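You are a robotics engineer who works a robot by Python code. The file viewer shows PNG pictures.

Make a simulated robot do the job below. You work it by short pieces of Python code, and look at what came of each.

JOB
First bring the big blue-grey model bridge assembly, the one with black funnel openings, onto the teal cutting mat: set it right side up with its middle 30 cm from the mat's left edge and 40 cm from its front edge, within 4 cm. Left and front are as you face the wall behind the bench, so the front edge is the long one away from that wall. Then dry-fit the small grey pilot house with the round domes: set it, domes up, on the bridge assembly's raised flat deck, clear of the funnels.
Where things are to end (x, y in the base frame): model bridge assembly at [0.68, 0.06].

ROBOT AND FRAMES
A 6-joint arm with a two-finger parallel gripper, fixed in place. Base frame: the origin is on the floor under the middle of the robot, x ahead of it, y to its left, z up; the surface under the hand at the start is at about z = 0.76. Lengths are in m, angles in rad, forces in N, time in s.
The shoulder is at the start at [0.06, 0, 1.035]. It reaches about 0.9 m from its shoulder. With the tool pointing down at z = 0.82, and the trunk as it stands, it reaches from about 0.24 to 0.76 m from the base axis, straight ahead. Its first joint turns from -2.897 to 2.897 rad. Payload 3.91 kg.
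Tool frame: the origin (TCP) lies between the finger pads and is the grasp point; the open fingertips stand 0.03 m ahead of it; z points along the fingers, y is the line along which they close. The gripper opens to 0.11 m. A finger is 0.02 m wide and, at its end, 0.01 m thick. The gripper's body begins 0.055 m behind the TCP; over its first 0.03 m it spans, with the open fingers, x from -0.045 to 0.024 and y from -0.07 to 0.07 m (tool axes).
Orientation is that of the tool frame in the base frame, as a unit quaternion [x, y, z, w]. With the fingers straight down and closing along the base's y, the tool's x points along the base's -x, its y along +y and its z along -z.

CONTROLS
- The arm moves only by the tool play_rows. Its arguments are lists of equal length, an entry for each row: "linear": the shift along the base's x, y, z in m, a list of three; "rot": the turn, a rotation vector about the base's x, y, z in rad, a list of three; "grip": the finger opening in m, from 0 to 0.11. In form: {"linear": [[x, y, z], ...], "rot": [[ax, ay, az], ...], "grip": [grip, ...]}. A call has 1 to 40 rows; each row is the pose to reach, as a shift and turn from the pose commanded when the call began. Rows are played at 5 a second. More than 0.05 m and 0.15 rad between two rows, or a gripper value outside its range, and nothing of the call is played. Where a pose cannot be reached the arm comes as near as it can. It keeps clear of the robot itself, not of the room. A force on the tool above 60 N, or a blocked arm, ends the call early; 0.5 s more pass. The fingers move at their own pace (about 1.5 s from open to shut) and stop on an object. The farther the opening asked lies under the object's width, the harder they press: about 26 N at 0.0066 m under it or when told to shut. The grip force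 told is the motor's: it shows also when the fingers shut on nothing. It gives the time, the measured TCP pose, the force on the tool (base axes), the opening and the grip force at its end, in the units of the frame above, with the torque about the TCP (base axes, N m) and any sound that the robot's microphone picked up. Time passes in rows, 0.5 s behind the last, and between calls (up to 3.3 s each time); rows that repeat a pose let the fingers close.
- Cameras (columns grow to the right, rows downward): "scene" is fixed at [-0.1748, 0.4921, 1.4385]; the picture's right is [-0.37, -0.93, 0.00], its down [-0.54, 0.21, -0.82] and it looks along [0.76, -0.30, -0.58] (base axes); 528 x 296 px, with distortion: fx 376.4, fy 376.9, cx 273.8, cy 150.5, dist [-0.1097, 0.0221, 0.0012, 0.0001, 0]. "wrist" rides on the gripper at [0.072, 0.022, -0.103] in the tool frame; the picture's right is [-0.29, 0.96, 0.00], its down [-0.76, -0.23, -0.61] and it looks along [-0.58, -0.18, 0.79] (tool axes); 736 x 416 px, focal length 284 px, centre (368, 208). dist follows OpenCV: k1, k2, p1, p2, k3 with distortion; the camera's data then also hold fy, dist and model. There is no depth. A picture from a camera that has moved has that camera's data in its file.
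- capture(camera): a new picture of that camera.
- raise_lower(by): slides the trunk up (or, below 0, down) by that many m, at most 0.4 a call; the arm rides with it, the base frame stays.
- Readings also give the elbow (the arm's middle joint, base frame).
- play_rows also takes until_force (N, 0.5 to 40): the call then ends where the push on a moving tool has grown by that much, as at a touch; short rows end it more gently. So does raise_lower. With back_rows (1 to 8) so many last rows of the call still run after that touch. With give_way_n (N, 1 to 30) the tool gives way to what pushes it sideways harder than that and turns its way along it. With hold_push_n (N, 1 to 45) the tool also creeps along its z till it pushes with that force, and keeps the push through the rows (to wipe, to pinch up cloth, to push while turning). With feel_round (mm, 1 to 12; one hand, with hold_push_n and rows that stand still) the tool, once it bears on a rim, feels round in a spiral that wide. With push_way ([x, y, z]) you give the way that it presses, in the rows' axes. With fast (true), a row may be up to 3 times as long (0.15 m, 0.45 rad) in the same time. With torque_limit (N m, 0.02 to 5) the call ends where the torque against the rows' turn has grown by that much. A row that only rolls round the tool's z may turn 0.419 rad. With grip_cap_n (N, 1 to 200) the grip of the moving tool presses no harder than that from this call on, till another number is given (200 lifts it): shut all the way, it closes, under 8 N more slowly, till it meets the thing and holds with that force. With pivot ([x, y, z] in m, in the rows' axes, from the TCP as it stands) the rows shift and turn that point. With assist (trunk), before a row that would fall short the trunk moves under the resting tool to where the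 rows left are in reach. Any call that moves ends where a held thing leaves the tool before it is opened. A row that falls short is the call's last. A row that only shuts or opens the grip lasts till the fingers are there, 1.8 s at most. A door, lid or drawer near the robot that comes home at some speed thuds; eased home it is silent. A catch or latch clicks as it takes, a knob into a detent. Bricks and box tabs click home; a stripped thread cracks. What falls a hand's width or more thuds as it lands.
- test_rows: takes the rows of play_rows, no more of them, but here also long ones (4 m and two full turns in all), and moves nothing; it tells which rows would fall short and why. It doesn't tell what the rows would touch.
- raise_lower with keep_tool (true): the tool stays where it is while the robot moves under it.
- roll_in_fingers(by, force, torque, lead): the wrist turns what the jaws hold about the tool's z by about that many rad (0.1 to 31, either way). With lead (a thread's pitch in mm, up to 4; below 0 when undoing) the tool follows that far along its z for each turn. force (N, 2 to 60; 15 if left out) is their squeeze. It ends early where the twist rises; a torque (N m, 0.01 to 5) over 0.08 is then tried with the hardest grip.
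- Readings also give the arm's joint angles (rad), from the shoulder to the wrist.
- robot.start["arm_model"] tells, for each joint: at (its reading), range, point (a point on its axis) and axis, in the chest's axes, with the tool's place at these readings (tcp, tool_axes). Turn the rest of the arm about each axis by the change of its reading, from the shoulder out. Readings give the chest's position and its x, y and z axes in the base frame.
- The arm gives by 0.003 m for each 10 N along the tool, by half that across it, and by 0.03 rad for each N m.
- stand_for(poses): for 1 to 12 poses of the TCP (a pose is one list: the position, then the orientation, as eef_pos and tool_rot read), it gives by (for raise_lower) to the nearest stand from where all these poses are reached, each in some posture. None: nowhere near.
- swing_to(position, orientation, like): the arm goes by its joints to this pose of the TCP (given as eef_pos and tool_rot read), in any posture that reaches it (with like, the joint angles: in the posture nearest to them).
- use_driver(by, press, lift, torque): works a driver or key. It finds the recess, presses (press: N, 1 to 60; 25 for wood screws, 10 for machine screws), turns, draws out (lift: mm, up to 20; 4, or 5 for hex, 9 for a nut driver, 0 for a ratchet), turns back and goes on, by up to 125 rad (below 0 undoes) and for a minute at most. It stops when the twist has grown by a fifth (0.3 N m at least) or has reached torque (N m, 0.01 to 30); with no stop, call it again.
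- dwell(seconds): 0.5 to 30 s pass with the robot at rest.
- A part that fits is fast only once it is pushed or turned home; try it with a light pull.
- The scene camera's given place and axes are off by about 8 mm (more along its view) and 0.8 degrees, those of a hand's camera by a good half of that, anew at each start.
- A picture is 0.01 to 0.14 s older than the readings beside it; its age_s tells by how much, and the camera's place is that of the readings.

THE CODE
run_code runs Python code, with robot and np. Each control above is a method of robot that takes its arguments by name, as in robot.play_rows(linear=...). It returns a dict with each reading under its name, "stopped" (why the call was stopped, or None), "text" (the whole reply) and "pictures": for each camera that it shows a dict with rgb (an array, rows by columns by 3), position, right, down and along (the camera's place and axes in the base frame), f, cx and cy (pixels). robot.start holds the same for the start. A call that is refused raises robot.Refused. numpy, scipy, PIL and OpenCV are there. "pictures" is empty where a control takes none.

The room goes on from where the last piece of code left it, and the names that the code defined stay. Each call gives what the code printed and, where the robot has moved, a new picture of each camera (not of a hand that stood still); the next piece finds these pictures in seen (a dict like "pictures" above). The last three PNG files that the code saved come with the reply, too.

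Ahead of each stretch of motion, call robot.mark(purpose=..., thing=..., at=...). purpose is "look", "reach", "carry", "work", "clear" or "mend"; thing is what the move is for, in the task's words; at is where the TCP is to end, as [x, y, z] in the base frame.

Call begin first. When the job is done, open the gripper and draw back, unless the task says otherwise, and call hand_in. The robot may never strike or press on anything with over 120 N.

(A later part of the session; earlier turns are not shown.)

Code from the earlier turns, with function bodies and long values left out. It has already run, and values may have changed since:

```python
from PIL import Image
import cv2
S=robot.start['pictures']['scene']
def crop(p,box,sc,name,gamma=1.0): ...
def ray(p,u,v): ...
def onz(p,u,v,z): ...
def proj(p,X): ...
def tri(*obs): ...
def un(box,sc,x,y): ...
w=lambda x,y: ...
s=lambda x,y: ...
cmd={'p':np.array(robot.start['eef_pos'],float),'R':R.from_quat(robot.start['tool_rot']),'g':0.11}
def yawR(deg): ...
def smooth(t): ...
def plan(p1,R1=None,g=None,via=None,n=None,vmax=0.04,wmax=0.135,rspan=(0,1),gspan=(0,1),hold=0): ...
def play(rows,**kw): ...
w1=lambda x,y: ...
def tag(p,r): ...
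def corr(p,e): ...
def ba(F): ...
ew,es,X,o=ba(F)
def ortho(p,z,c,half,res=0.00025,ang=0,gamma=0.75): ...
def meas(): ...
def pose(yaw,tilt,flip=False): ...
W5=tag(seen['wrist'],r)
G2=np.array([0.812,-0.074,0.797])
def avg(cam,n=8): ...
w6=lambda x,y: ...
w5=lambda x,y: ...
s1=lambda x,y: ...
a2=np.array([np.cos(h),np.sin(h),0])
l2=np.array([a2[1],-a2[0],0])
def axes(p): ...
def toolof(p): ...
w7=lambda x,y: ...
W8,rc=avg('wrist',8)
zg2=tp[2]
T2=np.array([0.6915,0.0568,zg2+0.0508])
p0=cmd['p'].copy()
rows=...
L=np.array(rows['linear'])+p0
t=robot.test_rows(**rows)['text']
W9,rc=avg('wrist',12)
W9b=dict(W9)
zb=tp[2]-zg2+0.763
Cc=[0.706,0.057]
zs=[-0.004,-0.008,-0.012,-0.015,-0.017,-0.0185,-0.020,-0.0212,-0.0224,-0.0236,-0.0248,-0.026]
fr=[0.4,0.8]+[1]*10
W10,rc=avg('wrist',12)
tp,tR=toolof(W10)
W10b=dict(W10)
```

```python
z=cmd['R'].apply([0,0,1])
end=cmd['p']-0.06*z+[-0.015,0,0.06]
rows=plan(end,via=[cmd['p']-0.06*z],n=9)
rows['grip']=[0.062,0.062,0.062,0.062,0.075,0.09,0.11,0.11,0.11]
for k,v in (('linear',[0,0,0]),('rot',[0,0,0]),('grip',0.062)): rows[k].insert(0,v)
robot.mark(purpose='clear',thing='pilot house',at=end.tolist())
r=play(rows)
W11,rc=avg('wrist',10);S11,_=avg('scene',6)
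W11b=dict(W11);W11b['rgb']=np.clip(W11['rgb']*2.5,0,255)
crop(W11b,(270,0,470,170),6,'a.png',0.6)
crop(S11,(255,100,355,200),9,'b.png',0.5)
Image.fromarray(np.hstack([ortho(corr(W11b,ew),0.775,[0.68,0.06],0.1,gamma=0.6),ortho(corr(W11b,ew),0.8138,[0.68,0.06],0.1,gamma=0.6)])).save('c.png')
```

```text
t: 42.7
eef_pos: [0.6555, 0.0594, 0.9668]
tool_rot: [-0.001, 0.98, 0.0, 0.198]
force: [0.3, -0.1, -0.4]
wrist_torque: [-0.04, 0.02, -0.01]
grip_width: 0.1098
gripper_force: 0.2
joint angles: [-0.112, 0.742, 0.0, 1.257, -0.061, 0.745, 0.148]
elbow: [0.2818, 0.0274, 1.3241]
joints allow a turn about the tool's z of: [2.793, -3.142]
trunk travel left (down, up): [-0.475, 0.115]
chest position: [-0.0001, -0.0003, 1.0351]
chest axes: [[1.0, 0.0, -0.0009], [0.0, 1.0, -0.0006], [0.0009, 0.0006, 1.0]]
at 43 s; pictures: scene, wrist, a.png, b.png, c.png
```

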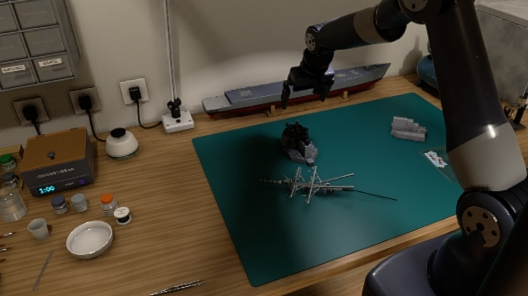

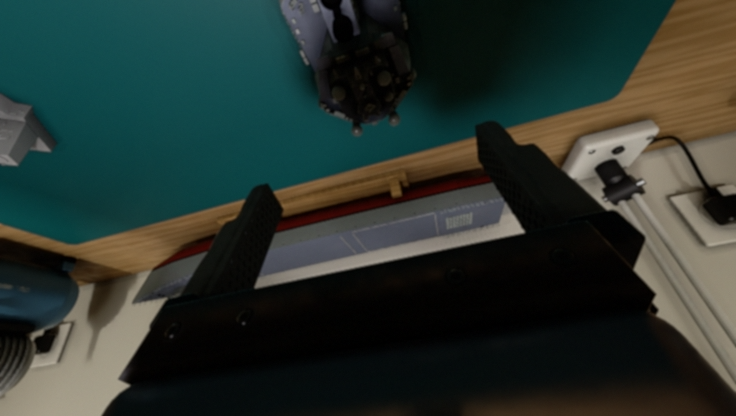

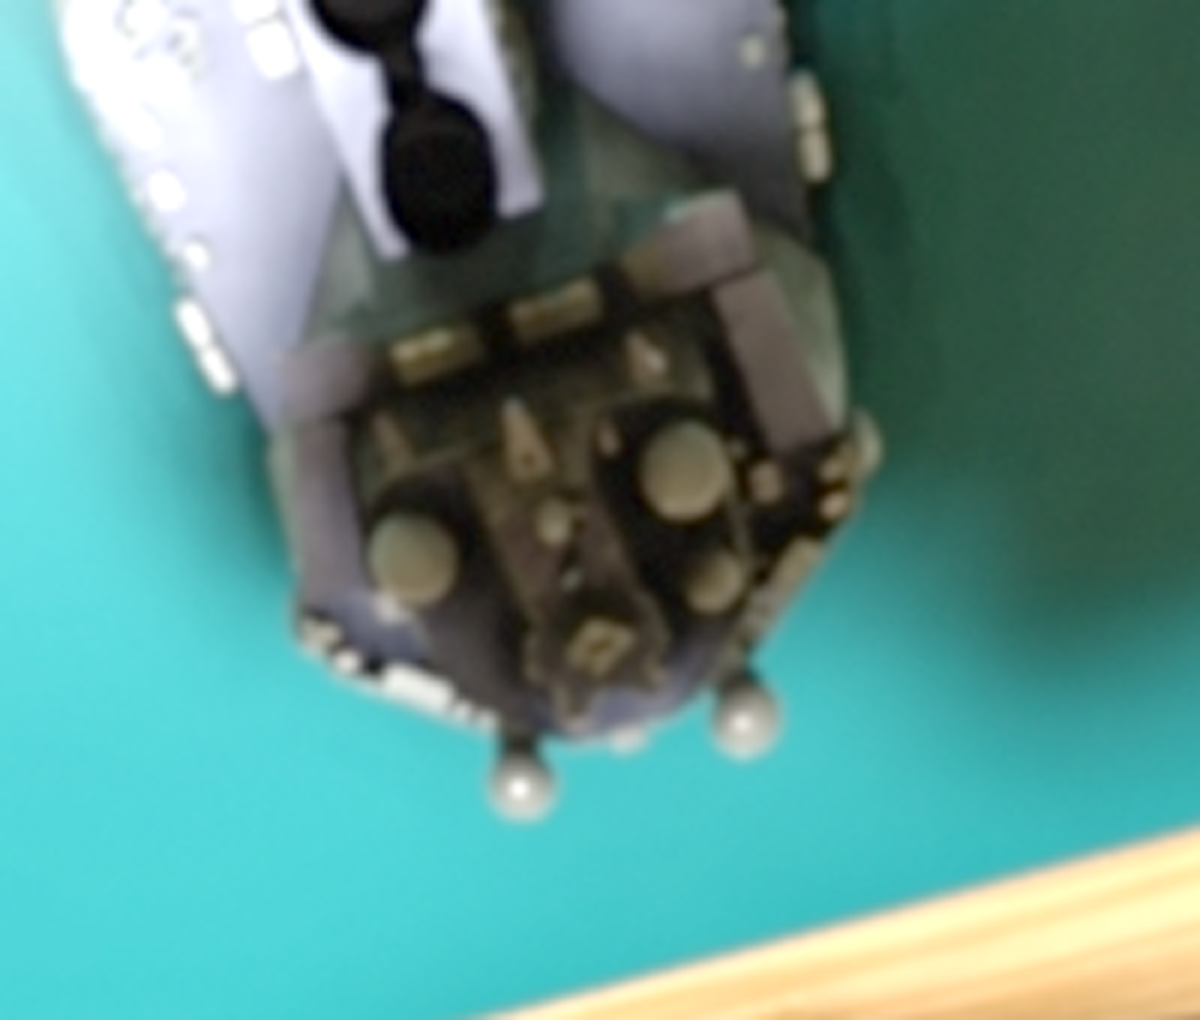

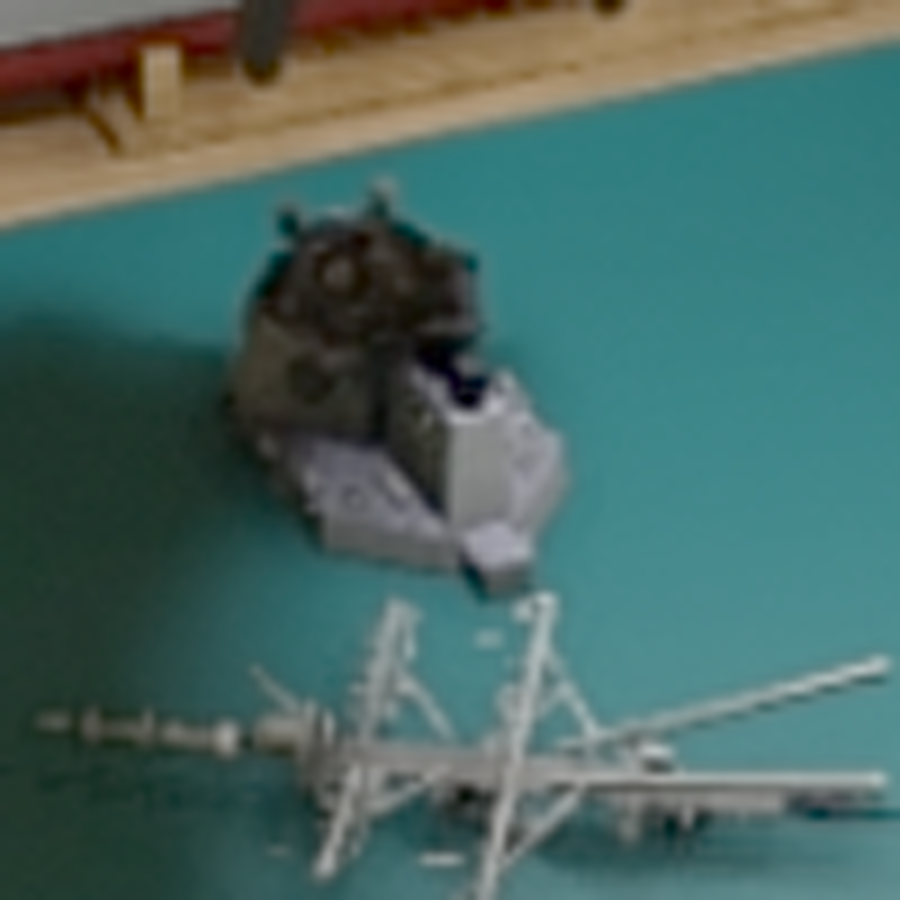

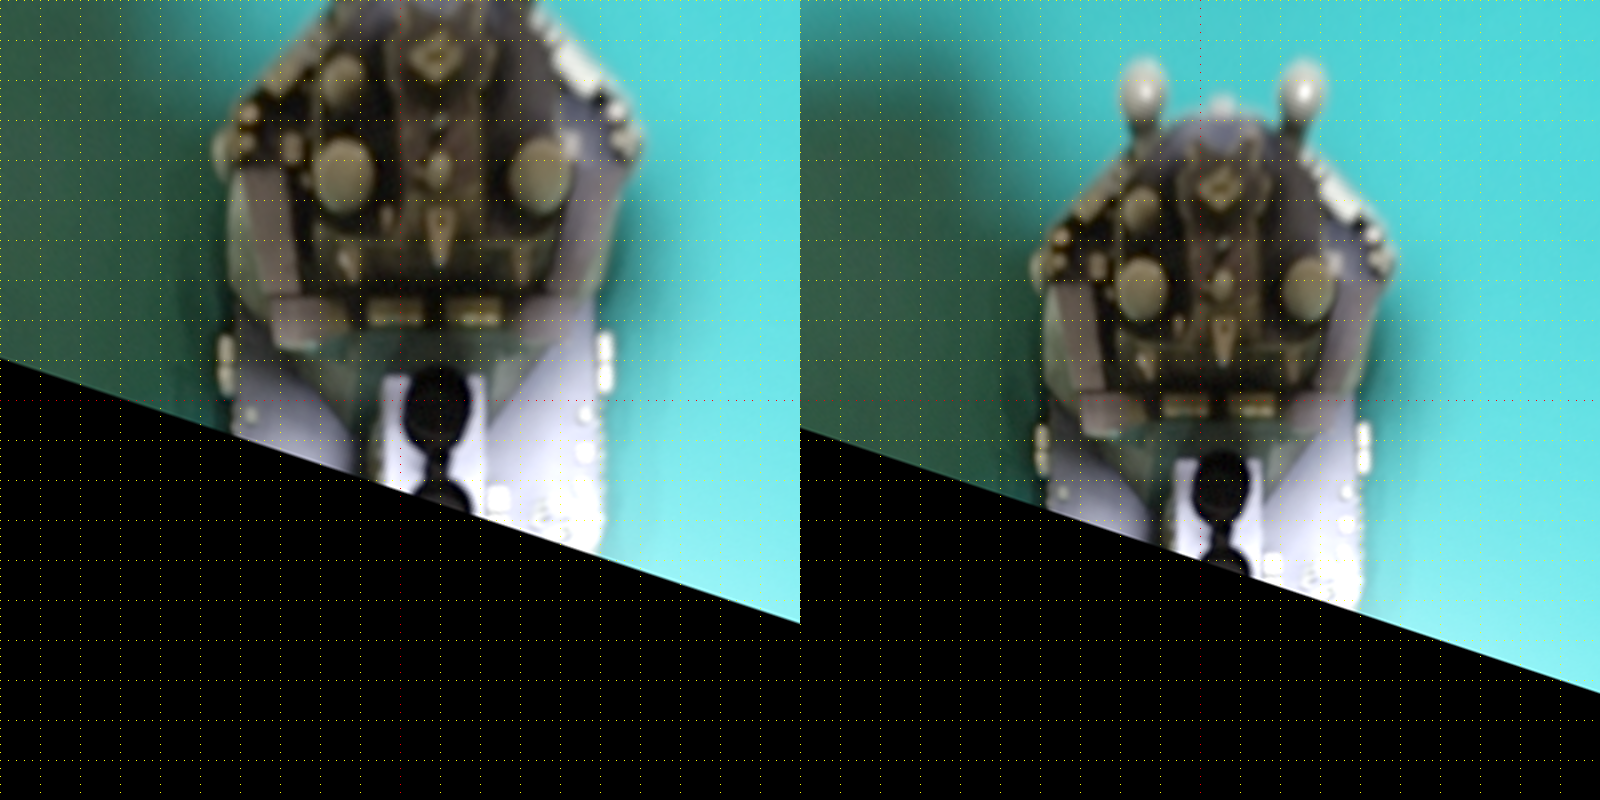

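```python
f=lambda p:cv2.resize((255*(np.clip(p['rgb'],0,255)/255.)**0.7).astype(np.uint8),None,fx=2.4,fy=2.4,interpolation=cv2.INTER_CUBIC)
Image.fromarray(np.vstack([f(S),f(S11)])).save('a.png')
```

```text
at 43 s; pictures: a.png
```

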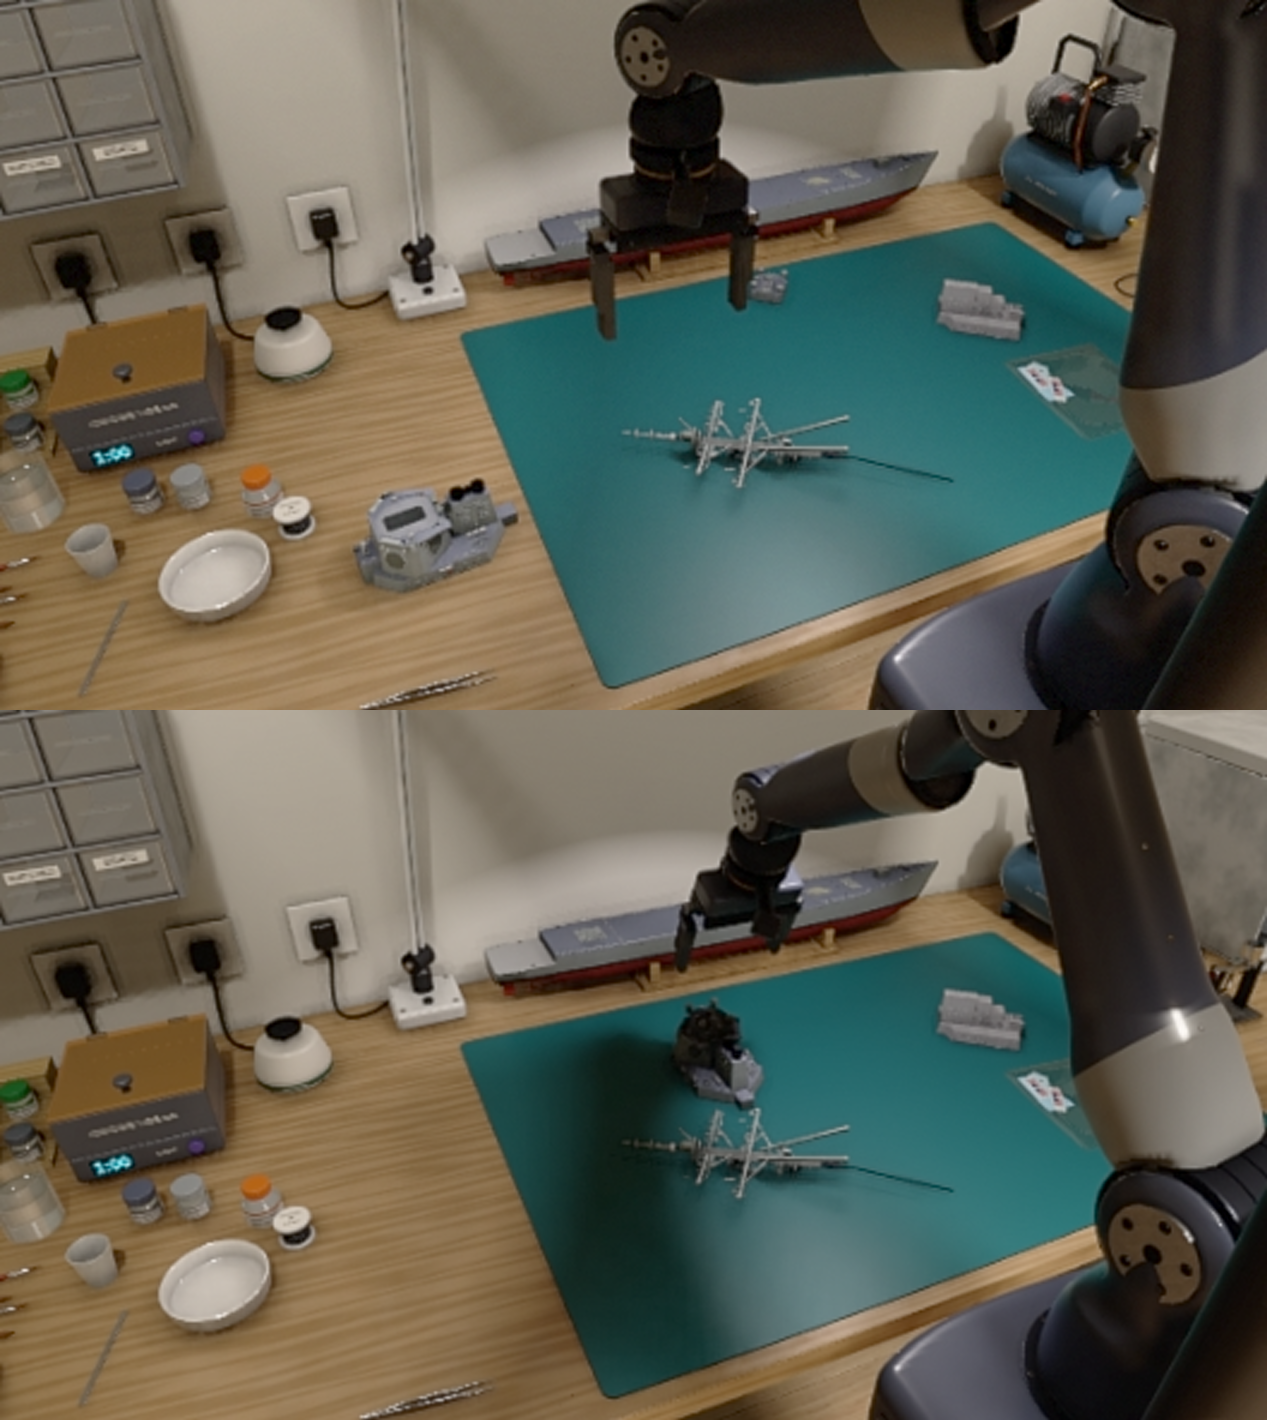

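Request:
hand_in()

```text
Handed in.
```

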